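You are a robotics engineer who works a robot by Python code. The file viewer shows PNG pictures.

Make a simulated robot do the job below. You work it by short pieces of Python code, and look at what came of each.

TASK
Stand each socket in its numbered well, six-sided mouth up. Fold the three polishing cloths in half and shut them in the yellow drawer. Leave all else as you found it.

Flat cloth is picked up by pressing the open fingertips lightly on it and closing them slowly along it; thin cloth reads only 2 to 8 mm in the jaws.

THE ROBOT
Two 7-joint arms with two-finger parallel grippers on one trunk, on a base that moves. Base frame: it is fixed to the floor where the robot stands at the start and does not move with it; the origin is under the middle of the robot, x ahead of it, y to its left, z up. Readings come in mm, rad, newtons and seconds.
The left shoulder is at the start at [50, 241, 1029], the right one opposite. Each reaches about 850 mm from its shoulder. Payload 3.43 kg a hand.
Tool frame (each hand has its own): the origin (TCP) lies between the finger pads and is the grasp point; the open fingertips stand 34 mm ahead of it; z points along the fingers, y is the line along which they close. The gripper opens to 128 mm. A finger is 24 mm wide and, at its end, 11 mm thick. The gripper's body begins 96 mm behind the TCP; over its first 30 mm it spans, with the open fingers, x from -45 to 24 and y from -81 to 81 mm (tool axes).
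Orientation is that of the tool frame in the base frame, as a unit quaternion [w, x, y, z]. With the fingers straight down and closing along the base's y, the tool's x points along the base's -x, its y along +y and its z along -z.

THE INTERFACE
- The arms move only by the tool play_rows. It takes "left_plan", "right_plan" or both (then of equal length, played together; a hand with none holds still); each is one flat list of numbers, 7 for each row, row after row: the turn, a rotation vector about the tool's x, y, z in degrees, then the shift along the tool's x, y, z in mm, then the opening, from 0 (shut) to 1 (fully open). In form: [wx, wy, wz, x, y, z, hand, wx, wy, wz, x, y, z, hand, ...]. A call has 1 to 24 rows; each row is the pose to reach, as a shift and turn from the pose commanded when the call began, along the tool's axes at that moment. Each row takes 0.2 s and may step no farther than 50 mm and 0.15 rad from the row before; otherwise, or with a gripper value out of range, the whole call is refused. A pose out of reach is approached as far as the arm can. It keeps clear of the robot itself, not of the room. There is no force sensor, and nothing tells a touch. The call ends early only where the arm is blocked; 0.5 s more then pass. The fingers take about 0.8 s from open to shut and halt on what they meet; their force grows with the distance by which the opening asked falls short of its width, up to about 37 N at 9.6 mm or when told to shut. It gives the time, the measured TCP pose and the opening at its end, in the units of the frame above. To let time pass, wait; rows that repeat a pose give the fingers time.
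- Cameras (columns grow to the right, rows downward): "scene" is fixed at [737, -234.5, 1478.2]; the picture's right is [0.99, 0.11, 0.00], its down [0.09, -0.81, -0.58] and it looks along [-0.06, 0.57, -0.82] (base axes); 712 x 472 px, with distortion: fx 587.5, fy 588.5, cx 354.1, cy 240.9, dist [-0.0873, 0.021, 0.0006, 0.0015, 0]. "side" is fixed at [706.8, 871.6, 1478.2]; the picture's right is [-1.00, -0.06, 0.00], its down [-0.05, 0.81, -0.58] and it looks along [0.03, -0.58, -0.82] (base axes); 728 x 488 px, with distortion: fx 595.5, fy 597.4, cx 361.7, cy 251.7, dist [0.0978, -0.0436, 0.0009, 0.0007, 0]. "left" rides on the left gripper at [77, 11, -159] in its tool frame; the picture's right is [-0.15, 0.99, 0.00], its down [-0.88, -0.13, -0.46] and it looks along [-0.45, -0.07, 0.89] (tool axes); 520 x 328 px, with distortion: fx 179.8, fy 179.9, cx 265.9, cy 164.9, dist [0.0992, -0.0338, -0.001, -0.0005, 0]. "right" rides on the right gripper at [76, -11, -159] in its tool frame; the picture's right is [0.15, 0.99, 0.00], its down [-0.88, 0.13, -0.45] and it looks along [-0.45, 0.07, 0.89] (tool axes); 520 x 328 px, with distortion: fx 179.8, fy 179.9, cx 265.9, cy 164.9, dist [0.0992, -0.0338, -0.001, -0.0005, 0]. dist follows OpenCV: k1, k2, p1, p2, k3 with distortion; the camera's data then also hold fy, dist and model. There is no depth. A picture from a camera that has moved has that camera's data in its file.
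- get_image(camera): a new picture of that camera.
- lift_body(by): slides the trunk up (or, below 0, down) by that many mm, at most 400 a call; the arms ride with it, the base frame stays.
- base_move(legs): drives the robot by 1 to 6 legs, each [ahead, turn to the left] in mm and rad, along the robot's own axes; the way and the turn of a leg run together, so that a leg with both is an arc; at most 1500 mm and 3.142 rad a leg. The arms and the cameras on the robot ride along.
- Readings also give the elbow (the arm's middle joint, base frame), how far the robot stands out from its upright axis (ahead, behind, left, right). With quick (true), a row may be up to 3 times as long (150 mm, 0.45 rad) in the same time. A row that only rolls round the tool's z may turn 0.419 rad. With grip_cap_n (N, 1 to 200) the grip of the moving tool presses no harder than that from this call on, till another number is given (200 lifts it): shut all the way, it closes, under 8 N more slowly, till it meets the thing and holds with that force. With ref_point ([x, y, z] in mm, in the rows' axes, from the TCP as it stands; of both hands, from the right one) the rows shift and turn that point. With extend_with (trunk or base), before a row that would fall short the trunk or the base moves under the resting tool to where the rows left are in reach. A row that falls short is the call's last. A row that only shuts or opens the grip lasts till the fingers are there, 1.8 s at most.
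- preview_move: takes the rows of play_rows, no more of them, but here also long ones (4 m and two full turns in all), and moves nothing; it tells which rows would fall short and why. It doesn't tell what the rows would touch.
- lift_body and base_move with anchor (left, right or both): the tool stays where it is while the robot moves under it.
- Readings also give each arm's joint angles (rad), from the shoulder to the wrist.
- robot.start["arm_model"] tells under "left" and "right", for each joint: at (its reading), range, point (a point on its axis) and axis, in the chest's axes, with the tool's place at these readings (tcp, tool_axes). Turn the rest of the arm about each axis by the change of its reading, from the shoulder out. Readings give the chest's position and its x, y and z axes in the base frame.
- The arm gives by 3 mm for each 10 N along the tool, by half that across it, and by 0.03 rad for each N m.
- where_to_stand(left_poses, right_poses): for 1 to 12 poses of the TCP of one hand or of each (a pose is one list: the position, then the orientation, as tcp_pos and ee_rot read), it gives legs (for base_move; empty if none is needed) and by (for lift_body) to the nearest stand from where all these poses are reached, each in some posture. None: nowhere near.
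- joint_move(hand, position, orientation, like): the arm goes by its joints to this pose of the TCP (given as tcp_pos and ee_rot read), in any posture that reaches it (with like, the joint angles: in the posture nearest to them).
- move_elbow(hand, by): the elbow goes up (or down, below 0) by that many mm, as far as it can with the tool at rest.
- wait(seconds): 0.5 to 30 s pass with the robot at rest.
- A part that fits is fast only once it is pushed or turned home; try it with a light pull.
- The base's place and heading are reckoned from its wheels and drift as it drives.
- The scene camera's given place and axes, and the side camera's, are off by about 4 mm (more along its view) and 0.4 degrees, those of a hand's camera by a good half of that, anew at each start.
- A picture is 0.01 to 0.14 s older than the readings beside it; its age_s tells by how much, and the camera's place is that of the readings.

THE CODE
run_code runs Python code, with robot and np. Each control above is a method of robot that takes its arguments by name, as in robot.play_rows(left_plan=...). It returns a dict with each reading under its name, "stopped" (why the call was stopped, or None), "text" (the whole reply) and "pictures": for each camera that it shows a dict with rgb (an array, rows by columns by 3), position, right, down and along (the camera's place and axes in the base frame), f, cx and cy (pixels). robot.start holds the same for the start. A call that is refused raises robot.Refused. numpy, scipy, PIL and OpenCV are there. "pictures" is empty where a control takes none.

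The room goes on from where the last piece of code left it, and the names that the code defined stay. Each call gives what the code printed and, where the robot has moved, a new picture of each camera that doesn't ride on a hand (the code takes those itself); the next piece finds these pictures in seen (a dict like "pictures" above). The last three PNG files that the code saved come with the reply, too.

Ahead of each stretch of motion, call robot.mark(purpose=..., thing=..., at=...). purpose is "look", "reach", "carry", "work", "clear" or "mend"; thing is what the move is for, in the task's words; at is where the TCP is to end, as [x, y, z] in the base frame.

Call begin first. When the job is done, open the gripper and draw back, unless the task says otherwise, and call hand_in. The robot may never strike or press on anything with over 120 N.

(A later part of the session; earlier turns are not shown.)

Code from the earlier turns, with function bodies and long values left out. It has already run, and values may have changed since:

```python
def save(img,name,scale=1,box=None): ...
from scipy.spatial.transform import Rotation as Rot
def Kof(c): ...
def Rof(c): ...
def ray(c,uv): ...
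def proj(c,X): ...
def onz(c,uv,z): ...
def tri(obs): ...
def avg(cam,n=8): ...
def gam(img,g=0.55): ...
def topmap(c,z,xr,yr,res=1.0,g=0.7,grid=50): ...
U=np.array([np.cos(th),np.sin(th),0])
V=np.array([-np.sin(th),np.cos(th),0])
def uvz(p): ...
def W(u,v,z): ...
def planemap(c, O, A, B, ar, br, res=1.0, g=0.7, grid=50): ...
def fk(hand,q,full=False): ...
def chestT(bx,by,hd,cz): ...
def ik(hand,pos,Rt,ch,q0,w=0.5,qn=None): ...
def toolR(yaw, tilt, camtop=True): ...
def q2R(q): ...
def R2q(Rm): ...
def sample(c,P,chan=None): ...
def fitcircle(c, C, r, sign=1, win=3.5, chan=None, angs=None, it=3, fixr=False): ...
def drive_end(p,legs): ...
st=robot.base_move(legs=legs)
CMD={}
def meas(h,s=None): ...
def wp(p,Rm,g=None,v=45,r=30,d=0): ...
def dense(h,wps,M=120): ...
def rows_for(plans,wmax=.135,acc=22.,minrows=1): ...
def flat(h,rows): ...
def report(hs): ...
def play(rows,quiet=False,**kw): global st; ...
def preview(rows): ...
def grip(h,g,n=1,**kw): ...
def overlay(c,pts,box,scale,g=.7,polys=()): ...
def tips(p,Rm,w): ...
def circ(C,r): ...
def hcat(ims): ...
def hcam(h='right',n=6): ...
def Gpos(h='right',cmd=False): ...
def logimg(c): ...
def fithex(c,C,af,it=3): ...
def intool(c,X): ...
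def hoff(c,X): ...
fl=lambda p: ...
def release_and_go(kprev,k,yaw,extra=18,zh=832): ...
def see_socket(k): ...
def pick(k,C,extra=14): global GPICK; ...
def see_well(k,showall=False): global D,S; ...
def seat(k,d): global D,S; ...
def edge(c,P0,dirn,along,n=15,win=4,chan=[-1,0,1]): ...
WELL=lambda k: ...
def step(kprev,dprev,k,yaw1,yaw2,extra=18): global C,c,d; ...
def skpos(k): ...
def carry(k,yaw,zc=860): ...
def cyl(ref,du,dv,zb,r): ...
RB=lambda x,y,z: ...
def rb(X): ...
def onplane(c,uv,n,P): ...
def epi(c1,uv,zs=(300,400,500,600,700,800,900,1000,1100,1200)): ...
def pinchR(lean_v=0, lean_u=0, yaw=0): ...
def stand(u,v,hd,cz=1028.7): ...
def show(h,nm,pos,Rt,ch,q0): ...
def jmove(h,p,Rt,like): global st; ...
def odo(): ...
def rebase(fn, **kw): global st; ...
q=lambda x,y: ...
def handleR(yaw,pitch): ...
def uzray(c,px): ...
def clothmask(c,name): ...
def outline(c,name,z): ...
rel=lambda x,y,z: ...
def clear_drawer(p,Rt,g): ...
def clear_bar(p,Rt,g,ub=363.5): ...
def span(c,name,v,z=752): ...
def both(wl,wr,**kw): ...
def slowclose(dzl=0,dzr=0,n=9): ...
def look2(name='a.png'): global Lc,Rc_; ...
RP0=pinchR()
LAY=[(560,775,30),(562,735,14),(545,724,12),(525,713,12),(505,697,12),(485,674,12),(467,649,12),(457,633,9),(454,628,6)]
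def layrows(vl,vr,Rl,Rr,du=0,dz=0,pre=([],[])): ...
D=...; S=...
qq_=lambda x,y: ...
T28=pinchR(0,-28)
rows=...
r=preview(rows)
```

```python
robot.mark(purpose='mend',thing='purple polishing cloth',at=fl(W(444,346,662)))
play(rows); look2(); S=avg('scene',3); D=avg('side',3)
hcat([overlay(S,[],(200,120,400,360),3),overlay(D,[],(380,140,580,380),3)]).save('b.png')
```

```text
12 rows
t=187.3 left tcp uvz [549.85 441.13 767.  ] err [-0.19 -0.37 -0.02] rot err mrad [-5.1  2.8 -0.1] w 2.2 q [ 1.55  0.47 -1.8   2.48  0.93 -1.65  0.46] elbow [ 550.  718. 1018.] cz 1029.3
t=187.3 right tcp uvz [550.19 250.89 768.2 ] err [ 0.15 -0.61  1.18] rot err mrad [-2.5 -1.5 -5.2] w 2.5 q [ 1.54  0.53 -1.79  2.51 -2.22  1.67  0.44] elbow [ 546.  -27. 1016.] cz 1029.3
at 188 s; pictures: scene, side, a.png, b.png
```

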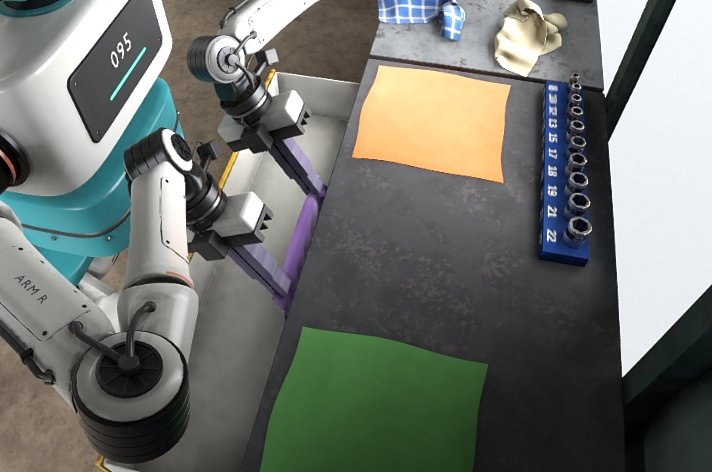

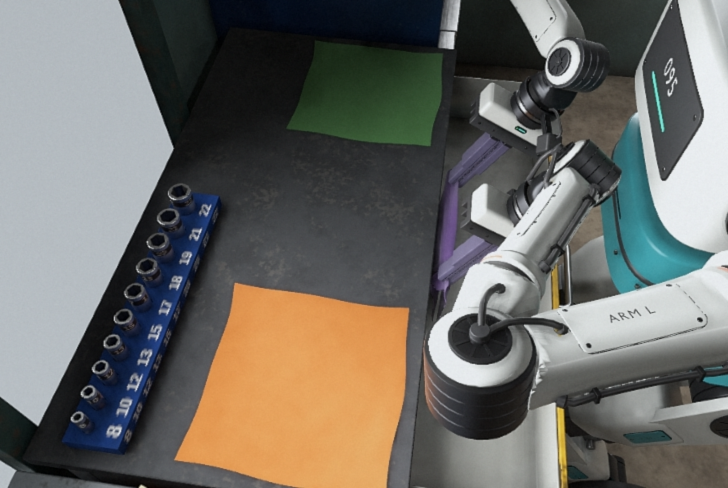

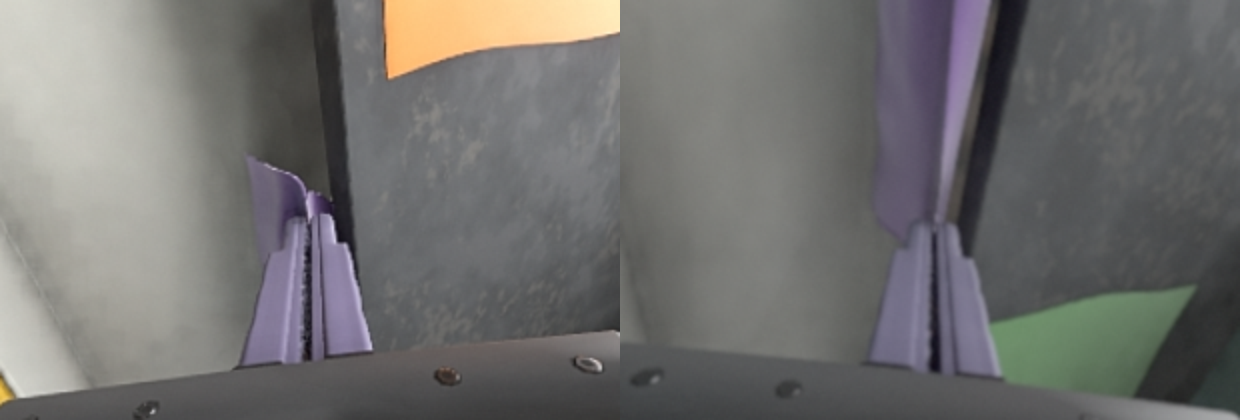

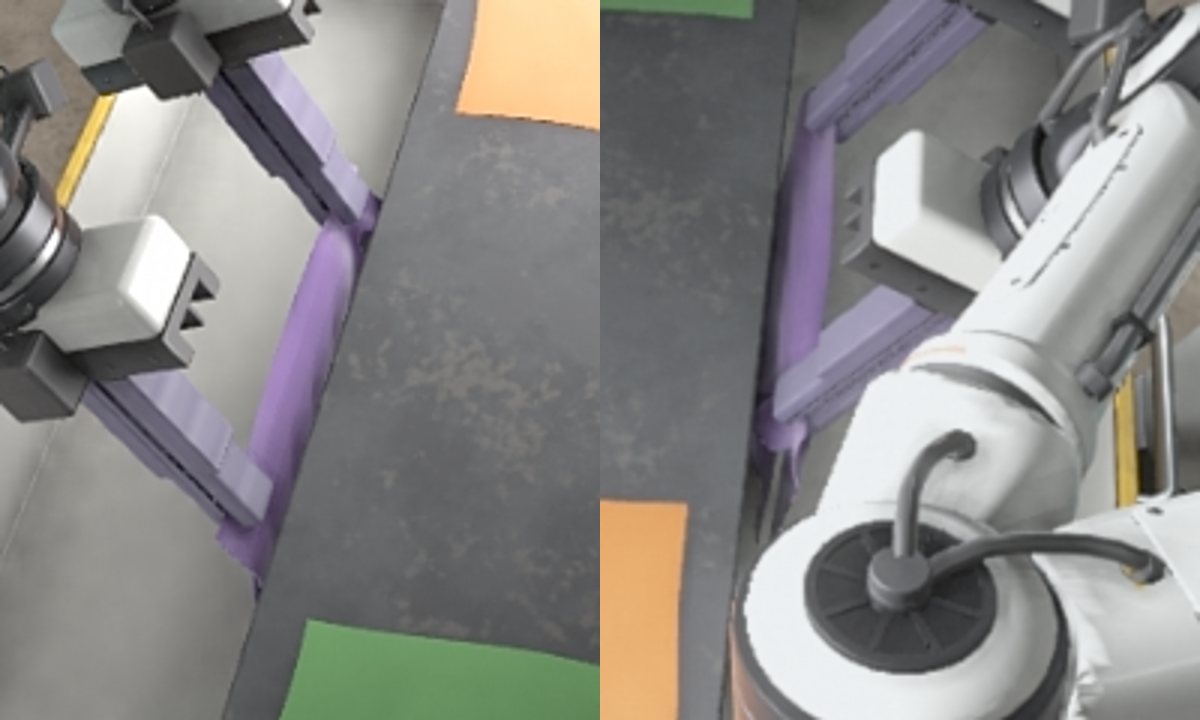

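```python
print('lower left corner',[uvz(onz(Lc,qq_(246,153),z)).round() for z in (625,637)],'right',[uvz(onz(Rc_,qq_(875-620,210),z)).round() for z in (630,640)])
LAY=[(568,722,26,8),(552,717,22,11),(530,709,17,13),(505,694,11,13),(480,672,6,13),(460,650,2,12),(448,637,0,9),(444,632,0,6)]
def layrows(vl,vr,du=0,dz=0,pre=([],[]),lv=(0,0)):
    wl=pre[0]+[wp(W(u+du,vl,z+dz),pinchR(lv[0],-t),v=s,r=8,d=34) for u,z,t,s in LAY]; wr=pre[1]+[wp(W(u+du,vr,z+dz-1),pinchR(lv[1],-t),v=s,r=8,d=34) for u,z,t,s in LAY]
    return both(wl,wr,acc=9)
rows=layrows(442,251); r=preview(rows)
if 'fall short' not in r['text']:
    play(rows); look2(); S=avg('scene',3); D=avg('side',3)
    hcat([planemap(Lc,W(0,0,625),V,U,(520,300),(600,390),.4,g=.8,grid=25),planemap(Rc_,W(0,0,625),V,U,(400,180),(600,390),.4,g=.7,grid=25)]).save('a.png')
    hcat([overlay(S,[],(160,120,360,360),3),overlay(D,[],(400,140,600,380),3)]).save('b.png')
```

```text
lower left corner [array([571., 477., 625.]), array([567., 479., 637.])] right [array([572., 230., 630.]), array([568., 233., 640.])]
17 rows: every row is in reach
17 rows
t=192.0 left tcp uvz [443.8  440.77 667.4 ] err [-0.2  -1.23  1.4 ] rot err mrad [-5.8 -2.6 -0.2] w 2.2 q [ 1.31  0.49 -1.89  2.38  1.08 -1.45  0.38] elbow [536. 724. 949.] cz 1029.5
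t=192.0 right tcp uvz [443.96 250.2  665.8 ] err [-0.04 -0.8   0.8 ] rot err mrad [ 0.   0.  -3.1] w 2.5 q [ 1.29  0.55 -1.89  2.4  -2.08  1.45  0.36] elbow [530. -34. 948.] cz 1029.5
at 192 s; pictures: scene, side, a.png, b.png
```

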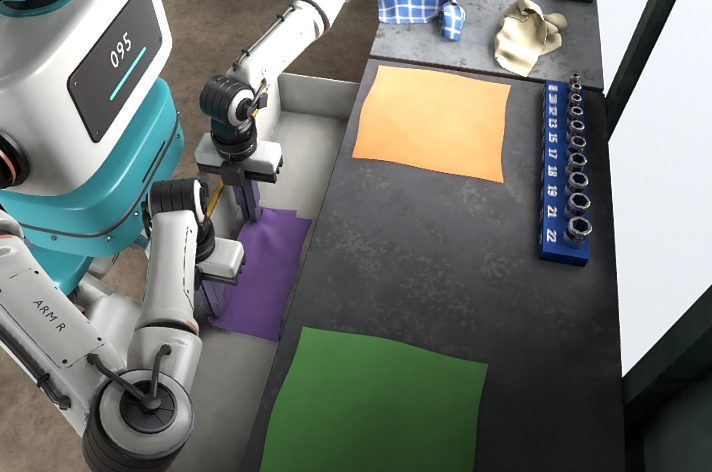

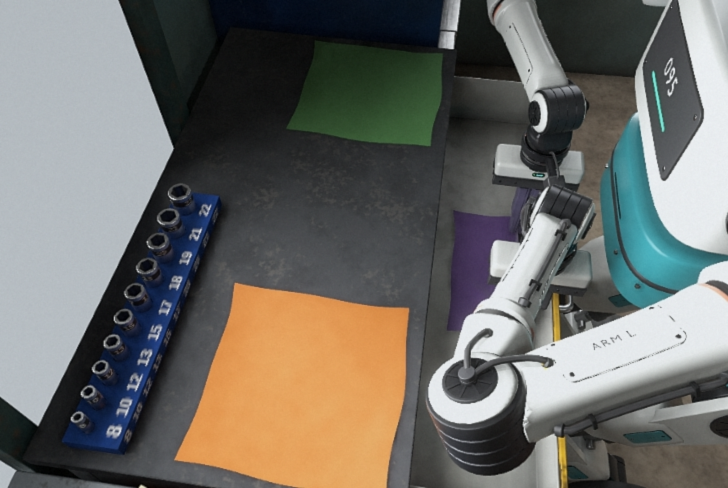

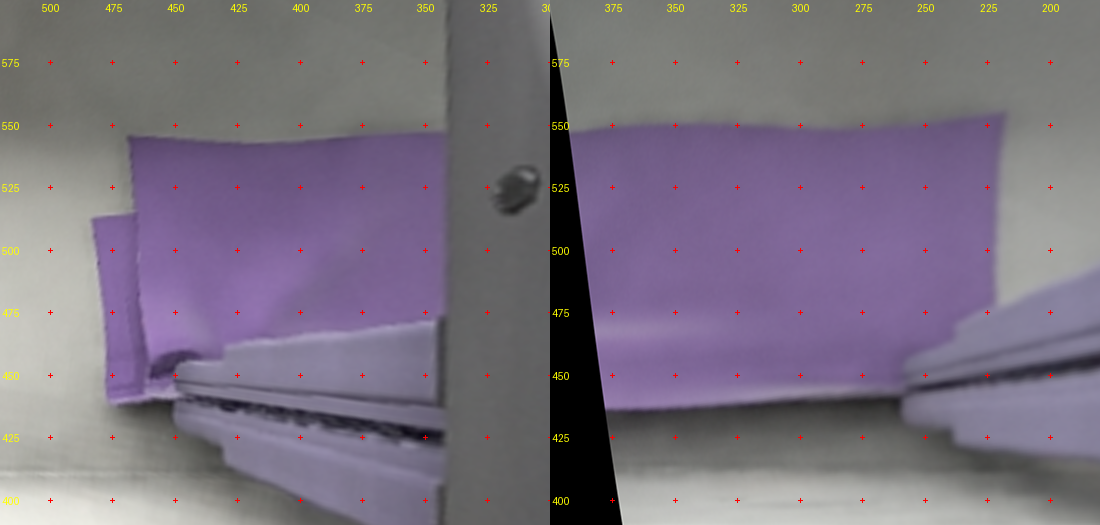

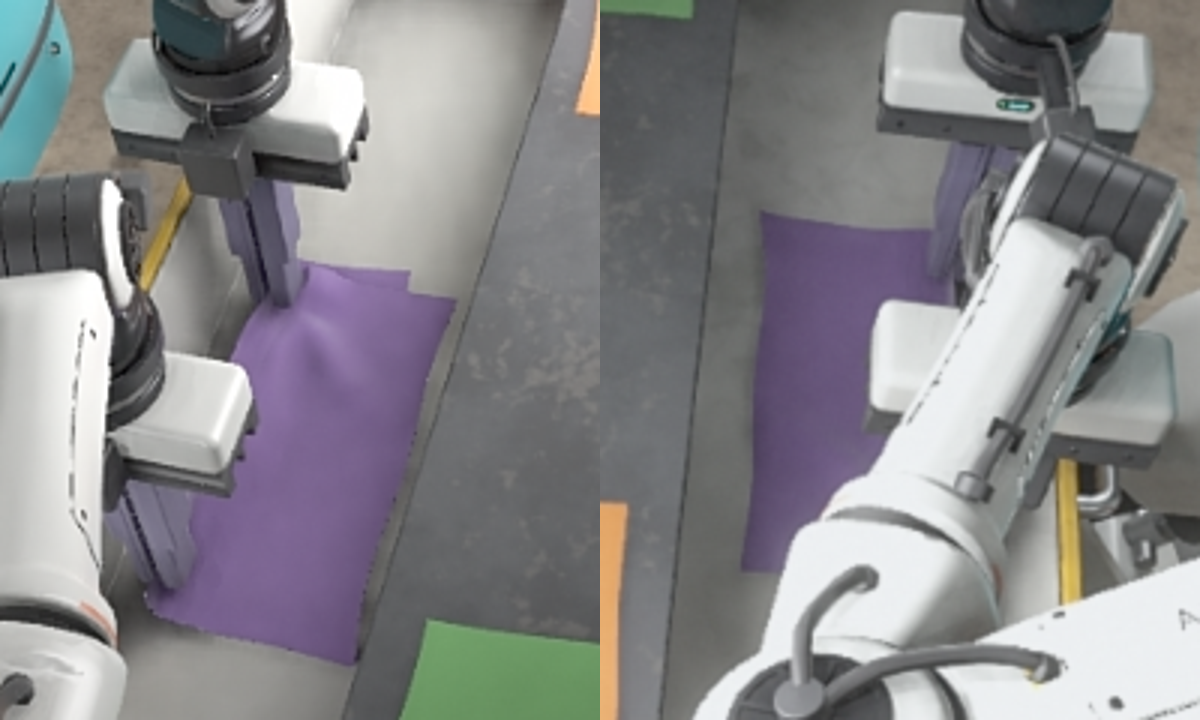

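```python
robot.mark(purpose='clear',thing='purple polishing cloth',at=fl(W(460,346,800)))
rows={h:[(CMD[h][0]+W(1.5,0,2),CMD[h][1],.1),(CMD[h][0]+W(2,0,4),CMD[h][1],.19),(CMD[h][0]+W(2,0,6),CMD[h][1],.19)] for h in ('left','right')}
play(rows); look2()
def maps2(vl,vr,name='b.png',z=625):
    hcat([planemap(Lc,W(0,0,z),V,U,(vl+80,vl-140),(600,390),.4,g=.8,grid=25),planemap(Rc_,W(0,0,z),V,U,(vr+150,vr-70),(600,390),.4,g=.7,grid=25)]).save(name)
maps2(442,251)
```

```text
3 rows
t=193.2 left tcp uvz [445.34 441.42 672.7 ] err [-0.66 -0.58  0.7 ] rot err mrad [-5.8 -2.6 -0.2] w 24.5 q [ 1.32  0.5  -1.87  2.38  1.1  -1.45  0.38] elbow [537. 726. 953.] cz 1029.4
t=193.2 right tcp uvz [446.35 250.43 672.2 ] err [ 0.35 -0.57  1.2 ] rot err mrad [ 0.   0.  -3.1] w 24.5 q [ 1.3   0.55 -1.87  2.4  -2.05  1.46  0.35] elbow [531. -35. 952.] cz 1029.4
at 193 s; pictures: scene, side, a.png, b.png
```

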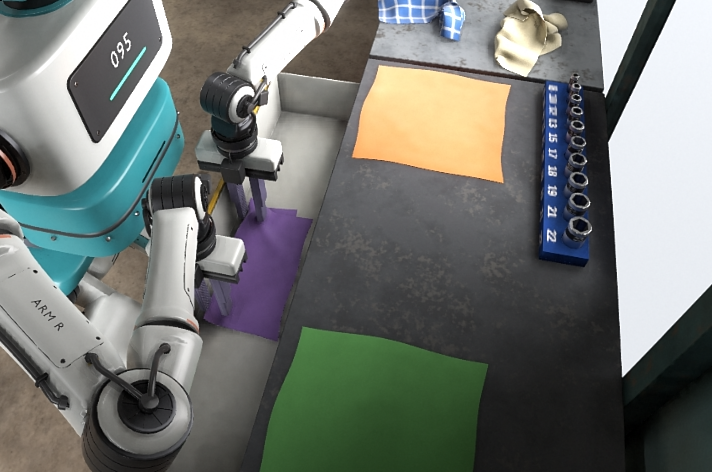

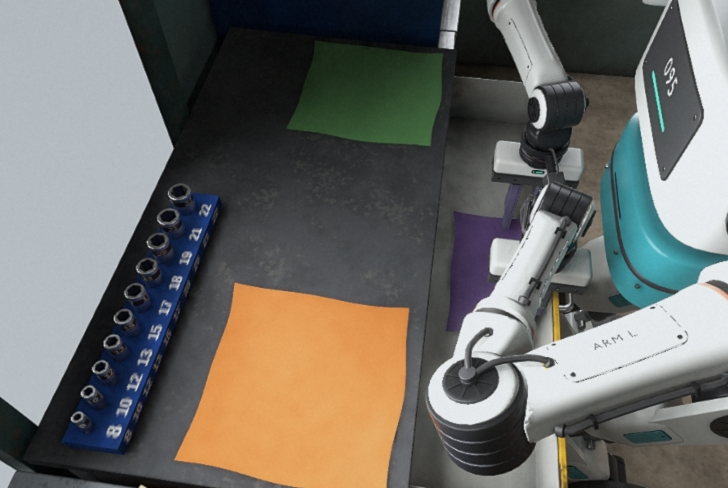

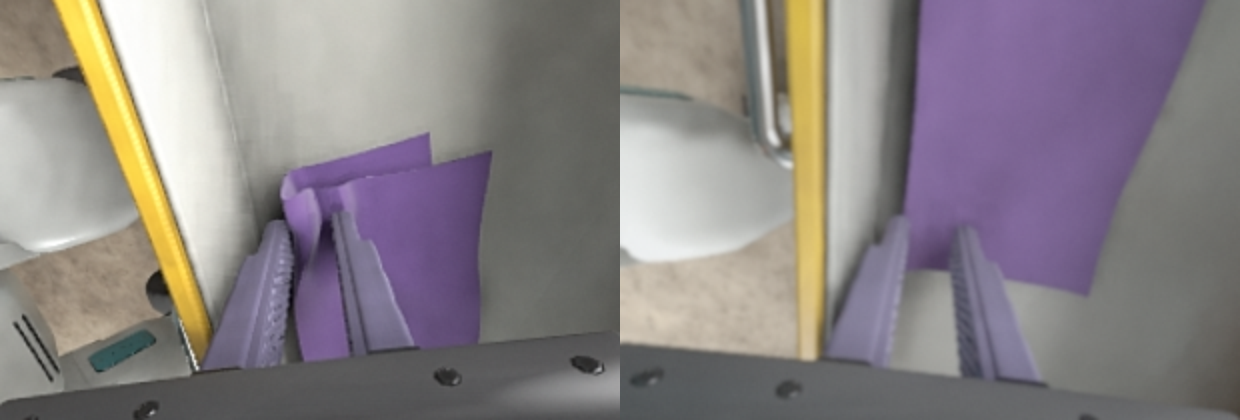

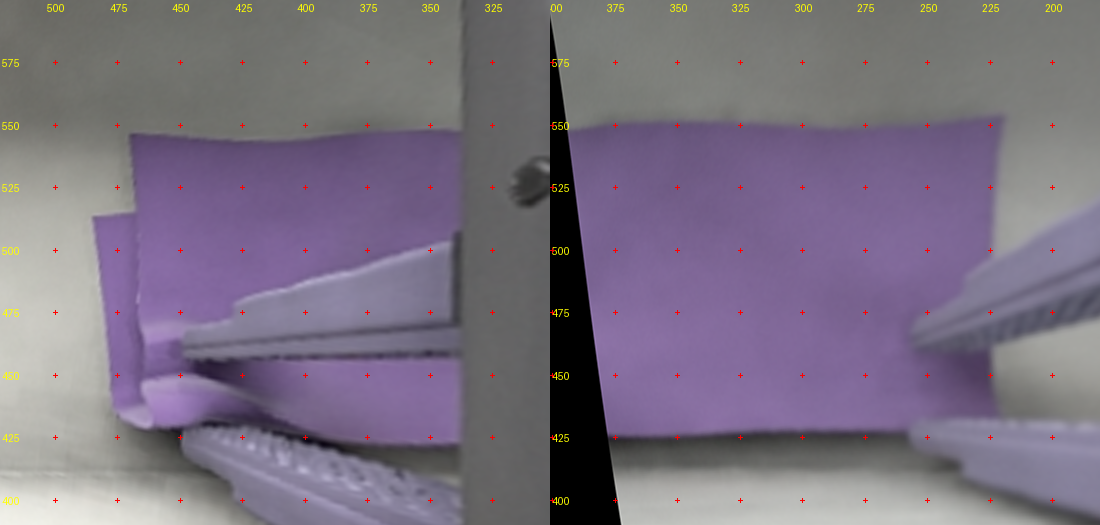

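```python
rebase(robot.lift_body,by=45)
look2(); maps2(442,251)
RLm=toolR(115,0); RLm=Rot.from_rotvec(RLm[:,1]*np.radians(-27)).as_matrix()@RLm
print('left axes',uvz(RLm.T))
RRm=pinchR(-22)
def tipedge(Rt): # lowest edge of the closed fingertips, from the TCP
    x=12 if Rt[2,0]<0 else -12; return Rt@[x,0,34]
rows=both([wp(W(480,480,680)-tipedge(RLm),RLm,.05,r=10),wp(W(492,476,655)-tipedge(RLm),RLm,0.)],[wp(W(447,330,685),pinchR(-12),.21,r=30,d=34),wp(W(447,440,672),RRm,.22,d=34)])
r=preview(rows)
```

```text
stopped None base uv [216.87 351.91] heading 0.2
t=194.4 left tcp uvz [445.56 441.24 717.3 ] err [-0.54 -0.77  1.1 ] rot err mrad [-5.8 -2.6 -0.2] w 24.5 q [ 1.33  0.49 -1.89  2.38  1.11 -1.44  0.38] elbow [ 538.  724. 1000.] cz 1073.6
t=194.4 right tcp uvz [445.65 250.47 716.1 ] err [-0.45 -0.54  0.9 ] rot err mrad [ 0.1  2.8 -3.1] w 24.5 q [ 1.31  0.55 -1.88  2.4  -2.05  1.45  0.36] elbow [532. -33. 998.] cz 1073.6
left axes [[-0.38  0.81 -0.45]
 [ 0.91  0.42  0.  ]
 [ 0.19 -0.41 -0.89]]
9 rows: left hand would fall short: row 5 (row 5: joint 4 at its end (1 is at the shoulder); short by 5.0 mm and 0.07 rad; another posture of the arm reaches the last pose; with extend_with the robot looks for a place from which the rows are in reach)
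at 194 s; pictures: scene, side, a.png, b.png
```

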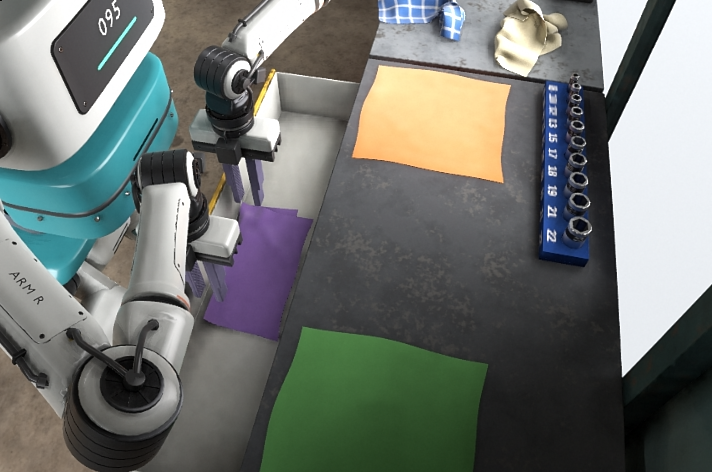

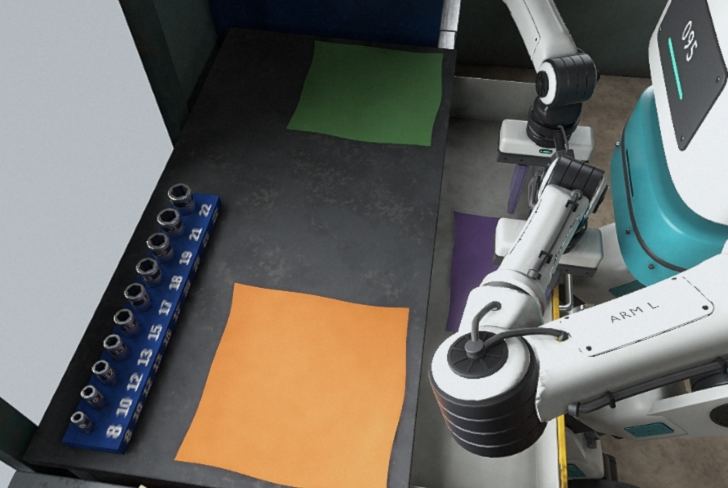

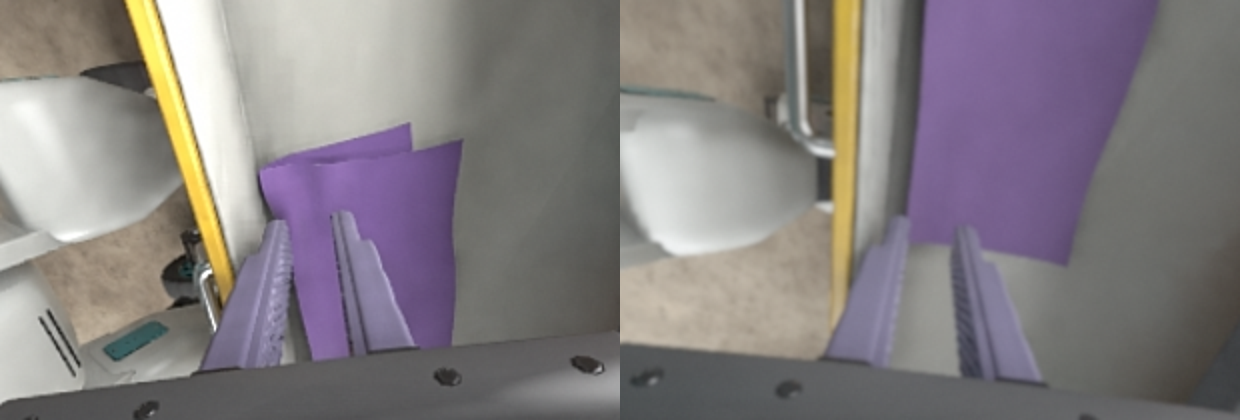

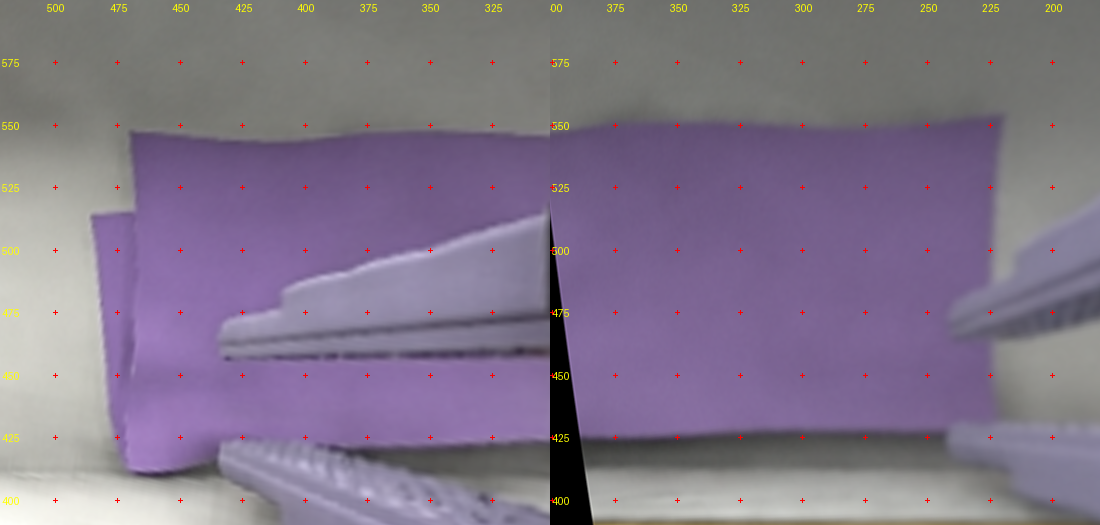

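```python
RLm=pinchR(0,-12); edge_=RLm@[0,-11,34]
robot.mark(purpose='mend',thing='purple polishing cloth',at=fl(W(530,478,657)))
rows=rows_for({'left':[wp(W(490,482.5,645)-edge_,RLm,0.,r=12,v=25),wp(W(492,483,622.5)-edge_,RLm,0.,v=6)]}); r=preview(rows)
if 'fall short' not in r['text']:
    play(rows); p,Rt=meas('left'); print('edge',uvz(p+Rt@[0,-11,34]))
    Lc=hcam('left',4); hcat([overlay(Lc,[],(170,60,370,220),4,g=.9),planemap(Lc,W(0,0,625),V,U,(530,380),(600,390),.35,g=.8,grid=25)]).save('a.png')
```

```text
8 rows: every row is in reach
8 rows
t=196.4 left tcp uvz [494.65 482.33 659.1 ] err [-1.04 -0.67  1.06] rot err mrad [0.2 3.8 0.7] w 0.0 q [ 1.25  0.62 -2.06  2.32  0.7  -1.36  0.33] elbow [511. 761. 983.] cz 1073.6
edge [490.82 482.32 623.57]
at 196 s; pictures: scene, side, a.png
```

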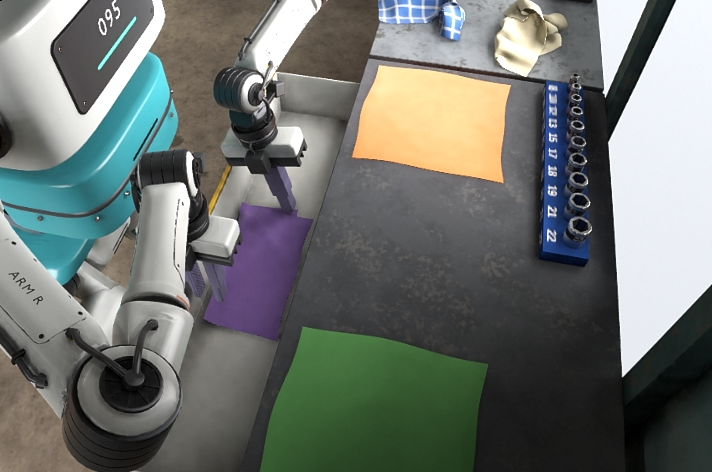

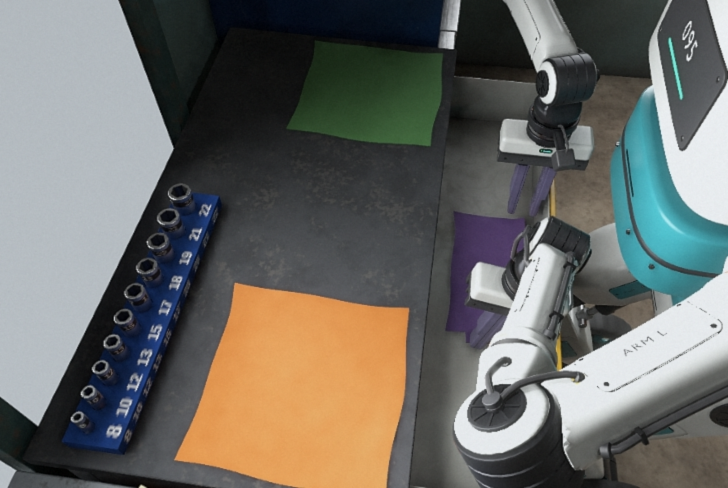

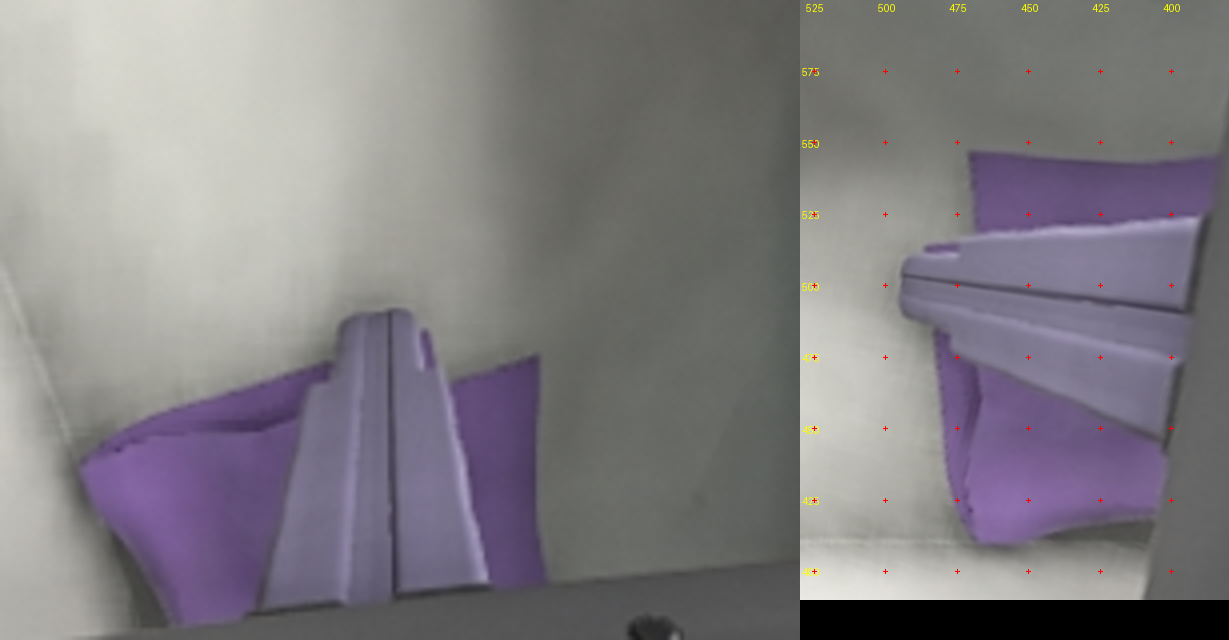

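```python
p,Rt=CMD['left']
play({'left':[(p+[0,0,-3],Rt,0.)]}); p,Rt=meas('left'); print('edge',uvz(p+Rt@[0,-11,34]))
```

```text
1 rows
t=196.9 left tcp uvz [494.66 482.23 656.5 ] err [-1.03 -0.77  1.46] rot err mrad [0.2 3.8 0.7] w 0.0 q [ 1.25  0.62 -2.06  2.31  0.69 -1.36  0.33] elbow [511. 761. 982.] cz 1073.7
edge [490.83 482.22 620.97]
at 197 s; pictures: scene, side
```

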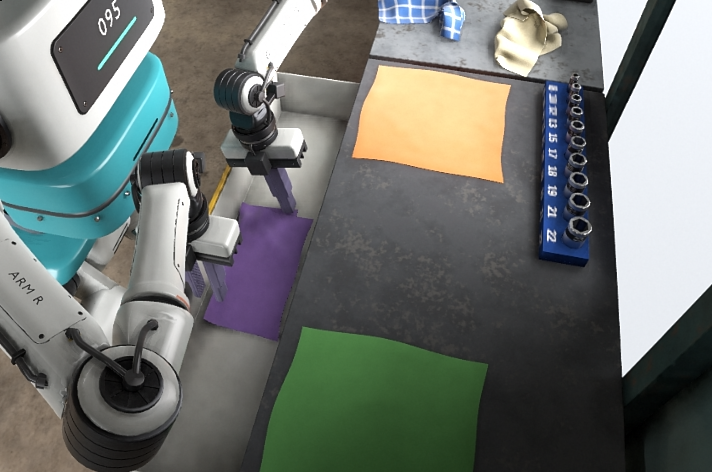

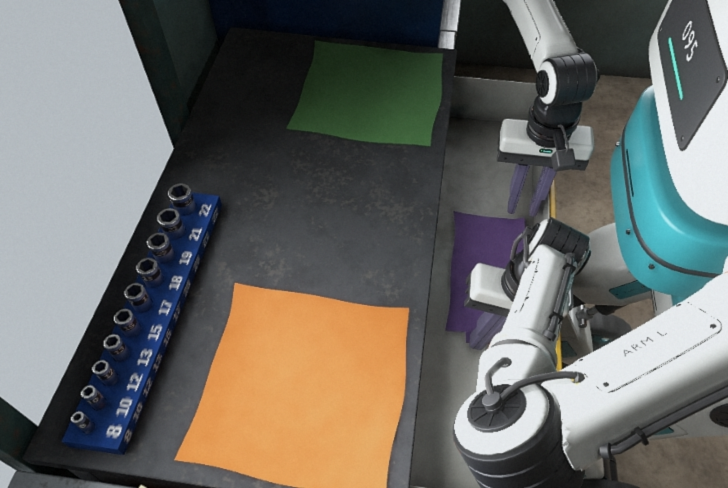

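```python
p,Rt=CMD['left']
play({'left':[(p+W(4*(i+1),-.6*(i+1),-.6),Rt,0.) for i in range(4)]}); p,Rt=meas('left'); print('edge',uvz(p+Rt@[0,-11,34]))
Lc=hcam('left',4); hcat([overlay(Lc,[],(170,60,370,220),4,g=.9),planemap(Lc,W(0,0,622),V,U,(530,380),(600,390),.35,g=.8,grid=25)]).save('a.png')
```

```text
4 rows
t=197.9 left tcp uvz [511.01 479.38 656.4 ] err [-0.69 -1.22  1.96] rot err mrad [-2.6  3.9  0.4] w 0.0 q [ 1.26  0.62 -2.04  2.27  0.73 -1.33  0.29] elbow [514. 760. 986.] cz 1073.6
edge [507.19 479.28 620.87]
at 198 s; pictures: scene, side, a.png
```

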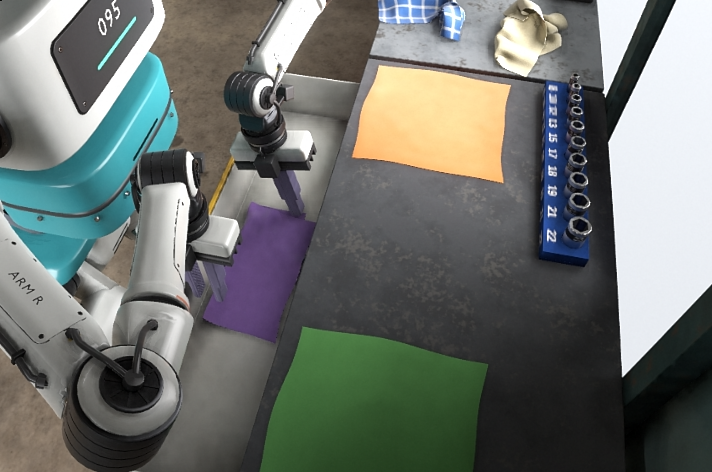

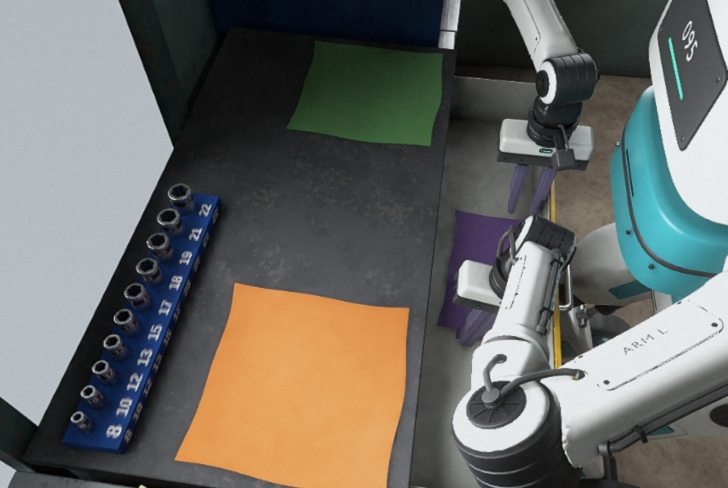

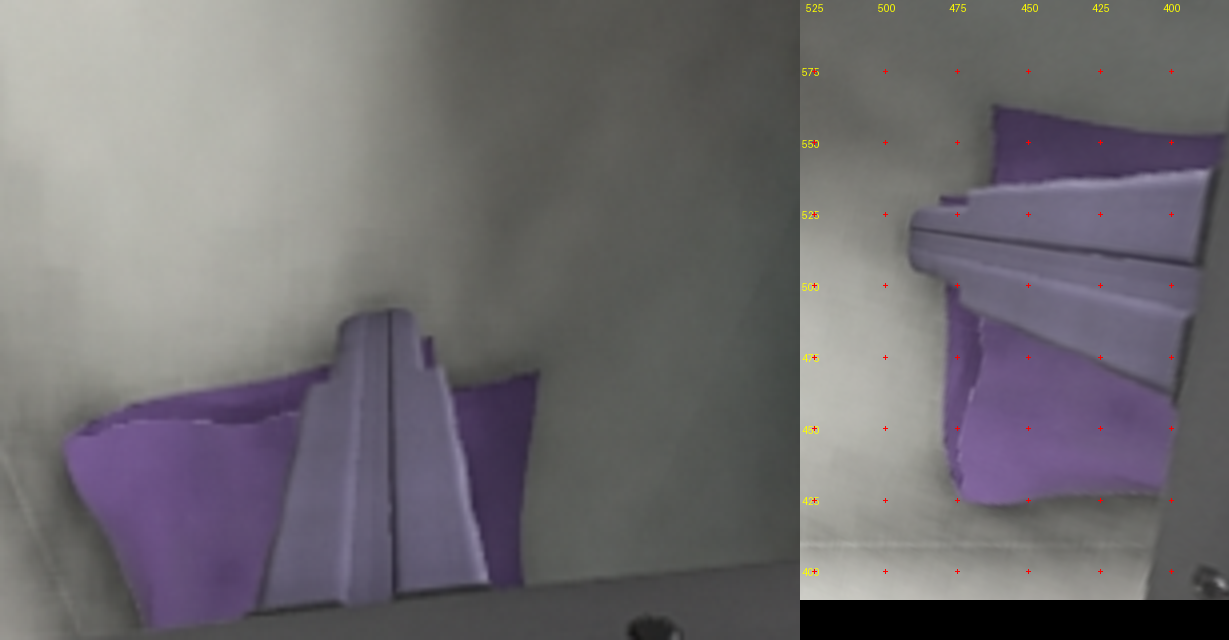

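```python
p,Rt=CMD['left']
RC=toolR(0,20); edgeC=RC@[-12,0,34]
play({'left':[(p+W(4.5*(i+1),-.5*(i+1),0),Rt,0.) for i in range(2)]},quiet=True)
p,Rt=CMD['left']
rows=rows_for({'left':[wp(p+[0,0,22],Rt,0.05,r=10,v=25),wp(W(553,428,648)-edgeC,RC,.25)]}); r=preview(rows)
def clear_bench(p,Rt):
    P=[p+Rt@[x,y,z] for x in (-45,24) for y in (-81,-40,0,40,81) for z in (-96,-126)]+[p+Rt@[x,y,z] for x in (55,105) for y in (-15,40) for z in (-135,-185)]
    T=uvz(np.array(P)); return np.min(np.maximum(586-T[:,0],T[:,2]-752))
cb=[round(clear_bench(a,b)) for a,b,g in rows['left']]; print(cb)
if 'fall short' not in r['text'] and min(cb)>10:
    play(rows)
    Lc=hcam('left',4); hcat([overlay(Lc,[],(130,60,400,260),3,g=.8),planemap(Lc,W(0,0,622),V,U,(530,280),(600,390),.35,g=.7,grid=25)]).save('a.png')
```

```text
15 rows: every row is in reach
[27, 34, 34, 33, 31, 33, 32, 33, 33, 34, 36, 35, 36, 41, 44]
15 rows
t=202.3 left tcp uvz [552.17 427.49 684.9 ] err [-0.48 -0.51  0.85] rot err mrad [-3.4 -0.8 -0. ] w 34.9 q [ 1.62  0.25 -2.28  2.2   0.82 -1.18 -0.93] elbow [ 570.  656. 1077.] cz 1074.4
at 202 s; pictures: scene, side, a.png
```

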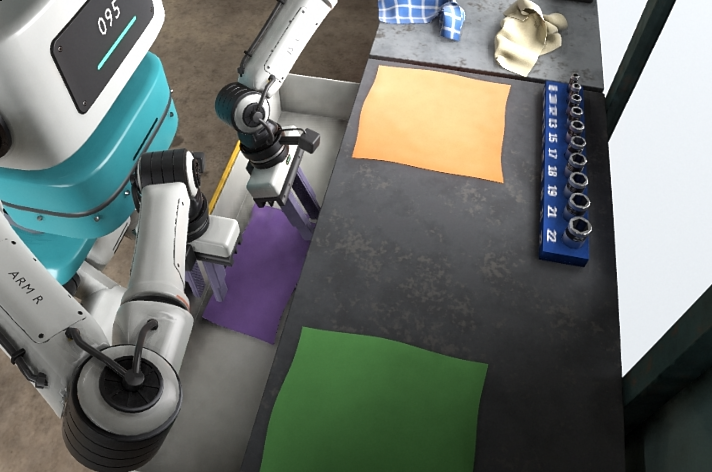

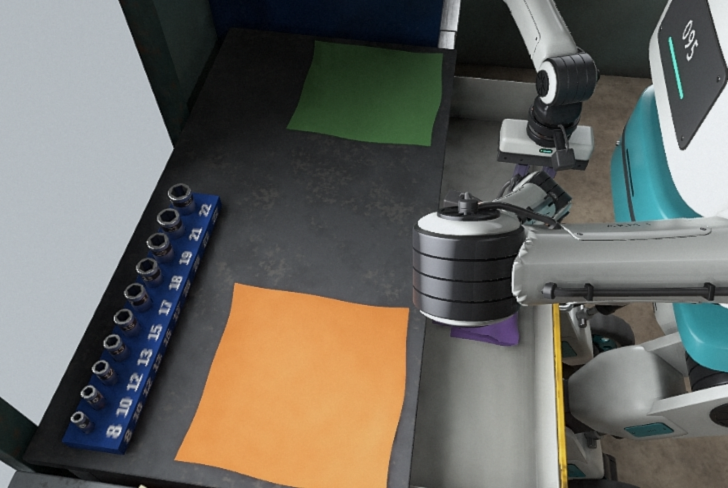

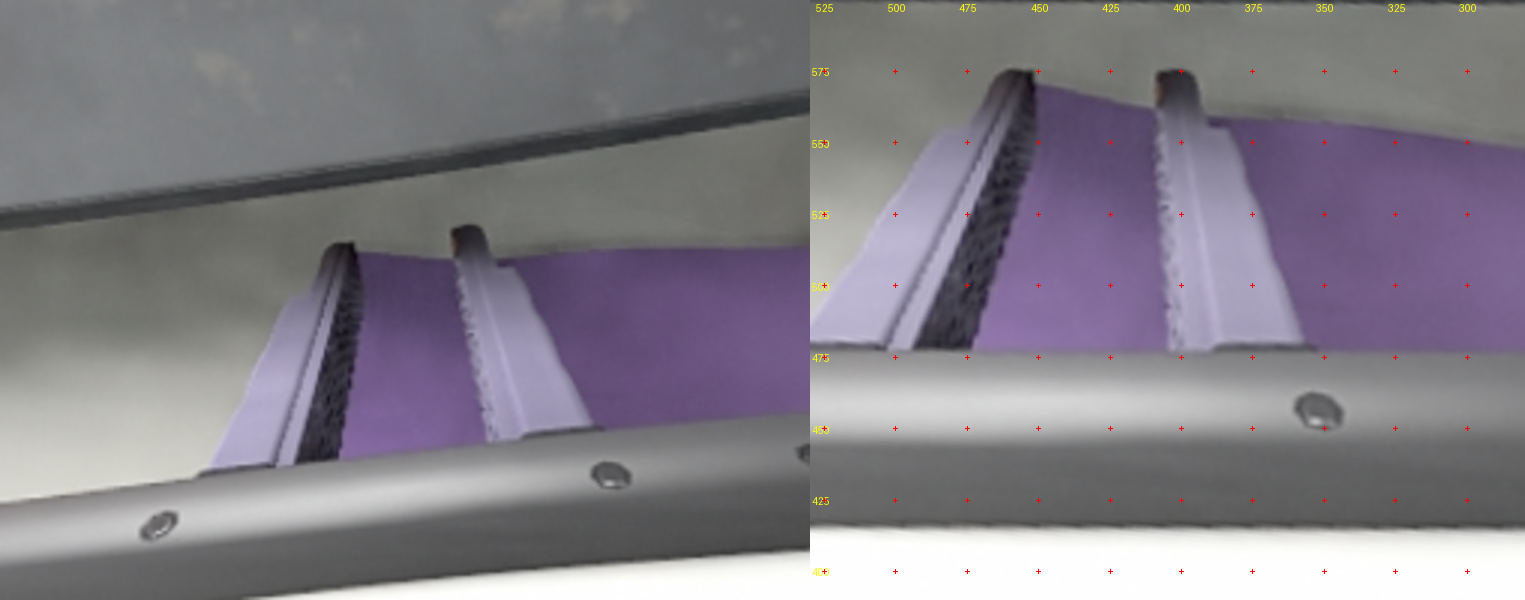

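```python
rows=rows_for({'left':[wp(W(553.5,425.5,619.4)-edgeC,RC,.27,v=8)]}); play(rows); p,Rt=meas('left'); print('edge',uvz(p+Rt@[-12,0,34]))
t0=st['clock']; grip('left',0,grip_cap_n=5); print('took',st['clock']-t0)
Lc=hcam('left',4); hcat([overlay(Lc,[],(130,60,400,260),3,g=.8),planemap(Lc,W(0,0,622),V,U,(530,280),(600,390),.35,g=.7,grid=25)]).save('a.png')
```

```text
4 rows
t=203.7 left tcp uvz [552.69 425.23 657.3 ] err [-0.46 -0.27  1.85] rot err mrad [-3.   1.1 -2. ] w 34.9 q [ 1.52  0.25 -2.27  2.14  0.75 -1.2  -0.95] elbow [ 569.  658. 1045.] cz 1073.8
edge [553.01 425.12 621.25]
1 rows
t=206.3 left tcp uvz [552.73 424.83 657.3 ] err [-0.42 -0.67  1.85] rot err mrad [0.6 1.  0.6] w 2.5 q [ 1.52  0.25 -2.27  2.13  0.76 -1.2  -0.95] elbow [ 569.  657. 1045.] cz 1073.8
took 2.6000000000000227
at 206 s; pictures: scene, side, a.png
```

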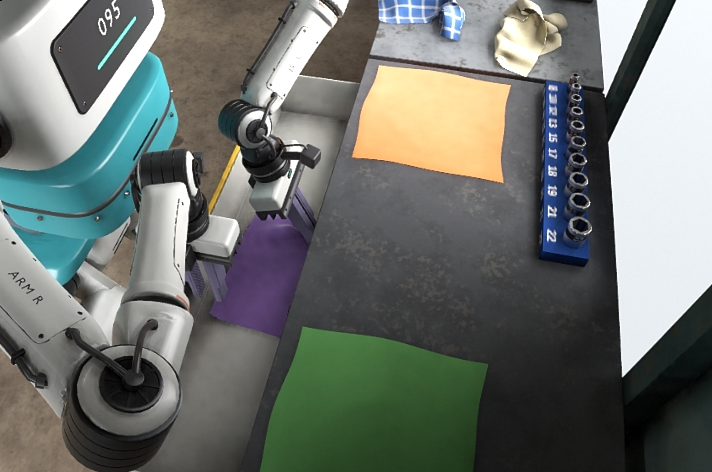

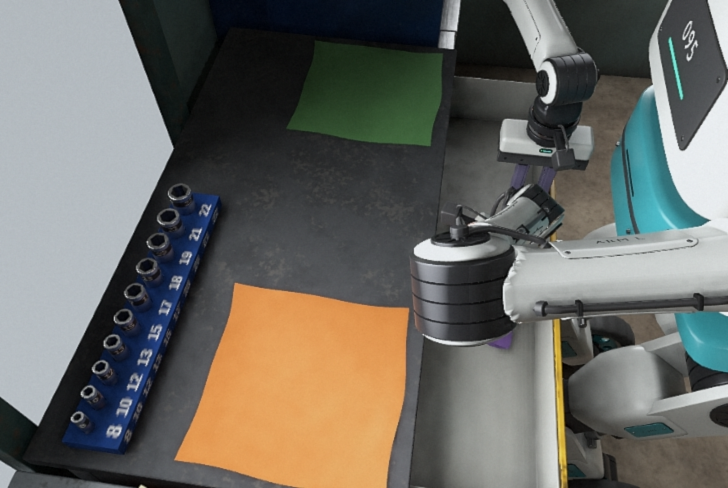

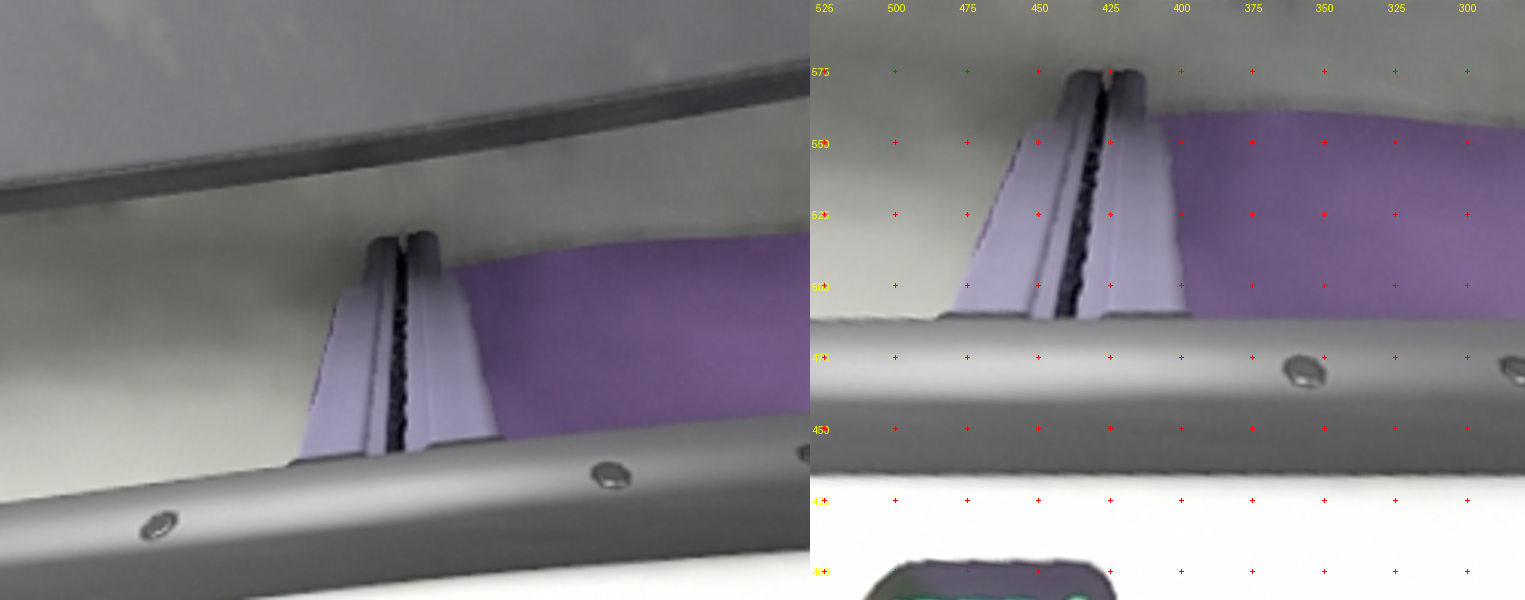

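```python
play(rows_for({'left':[wp(W(540,427,655)-edgeC,RC,0.,v=14,r=15),wp(W(508,437,682)-edgeC,RC,0.,v=14)]},acc=8),grip_cap_n=200)
look2(); S=avg('scene',4); D=avg('side',4)
hcat([overlay(S,[],(170,150,340,360),4,g=.8),overlay(D,[],(420,190,570,380),4,g=.8)]).save('b.png')
planemap(Lc,W(0,0,622),V,U,(530,280),(600,390),.35,g=.7,grid=25).save('c.png')
```

```text
7 rows
t=208.2 left tcp uvz [507.14 436.01 719.5 ] err [-0.5  -0.99  1.45] rot err mrad [0.6 1.  0.6] w 2.5 q [ 1.62  0.28 -2.2   2.39  0.84 -1.35 -0.85] elbow [ 568.  663. 1077.] cz 1073.8
at 208 s; pictures: scene, side, a.png, b.png, c.png
```

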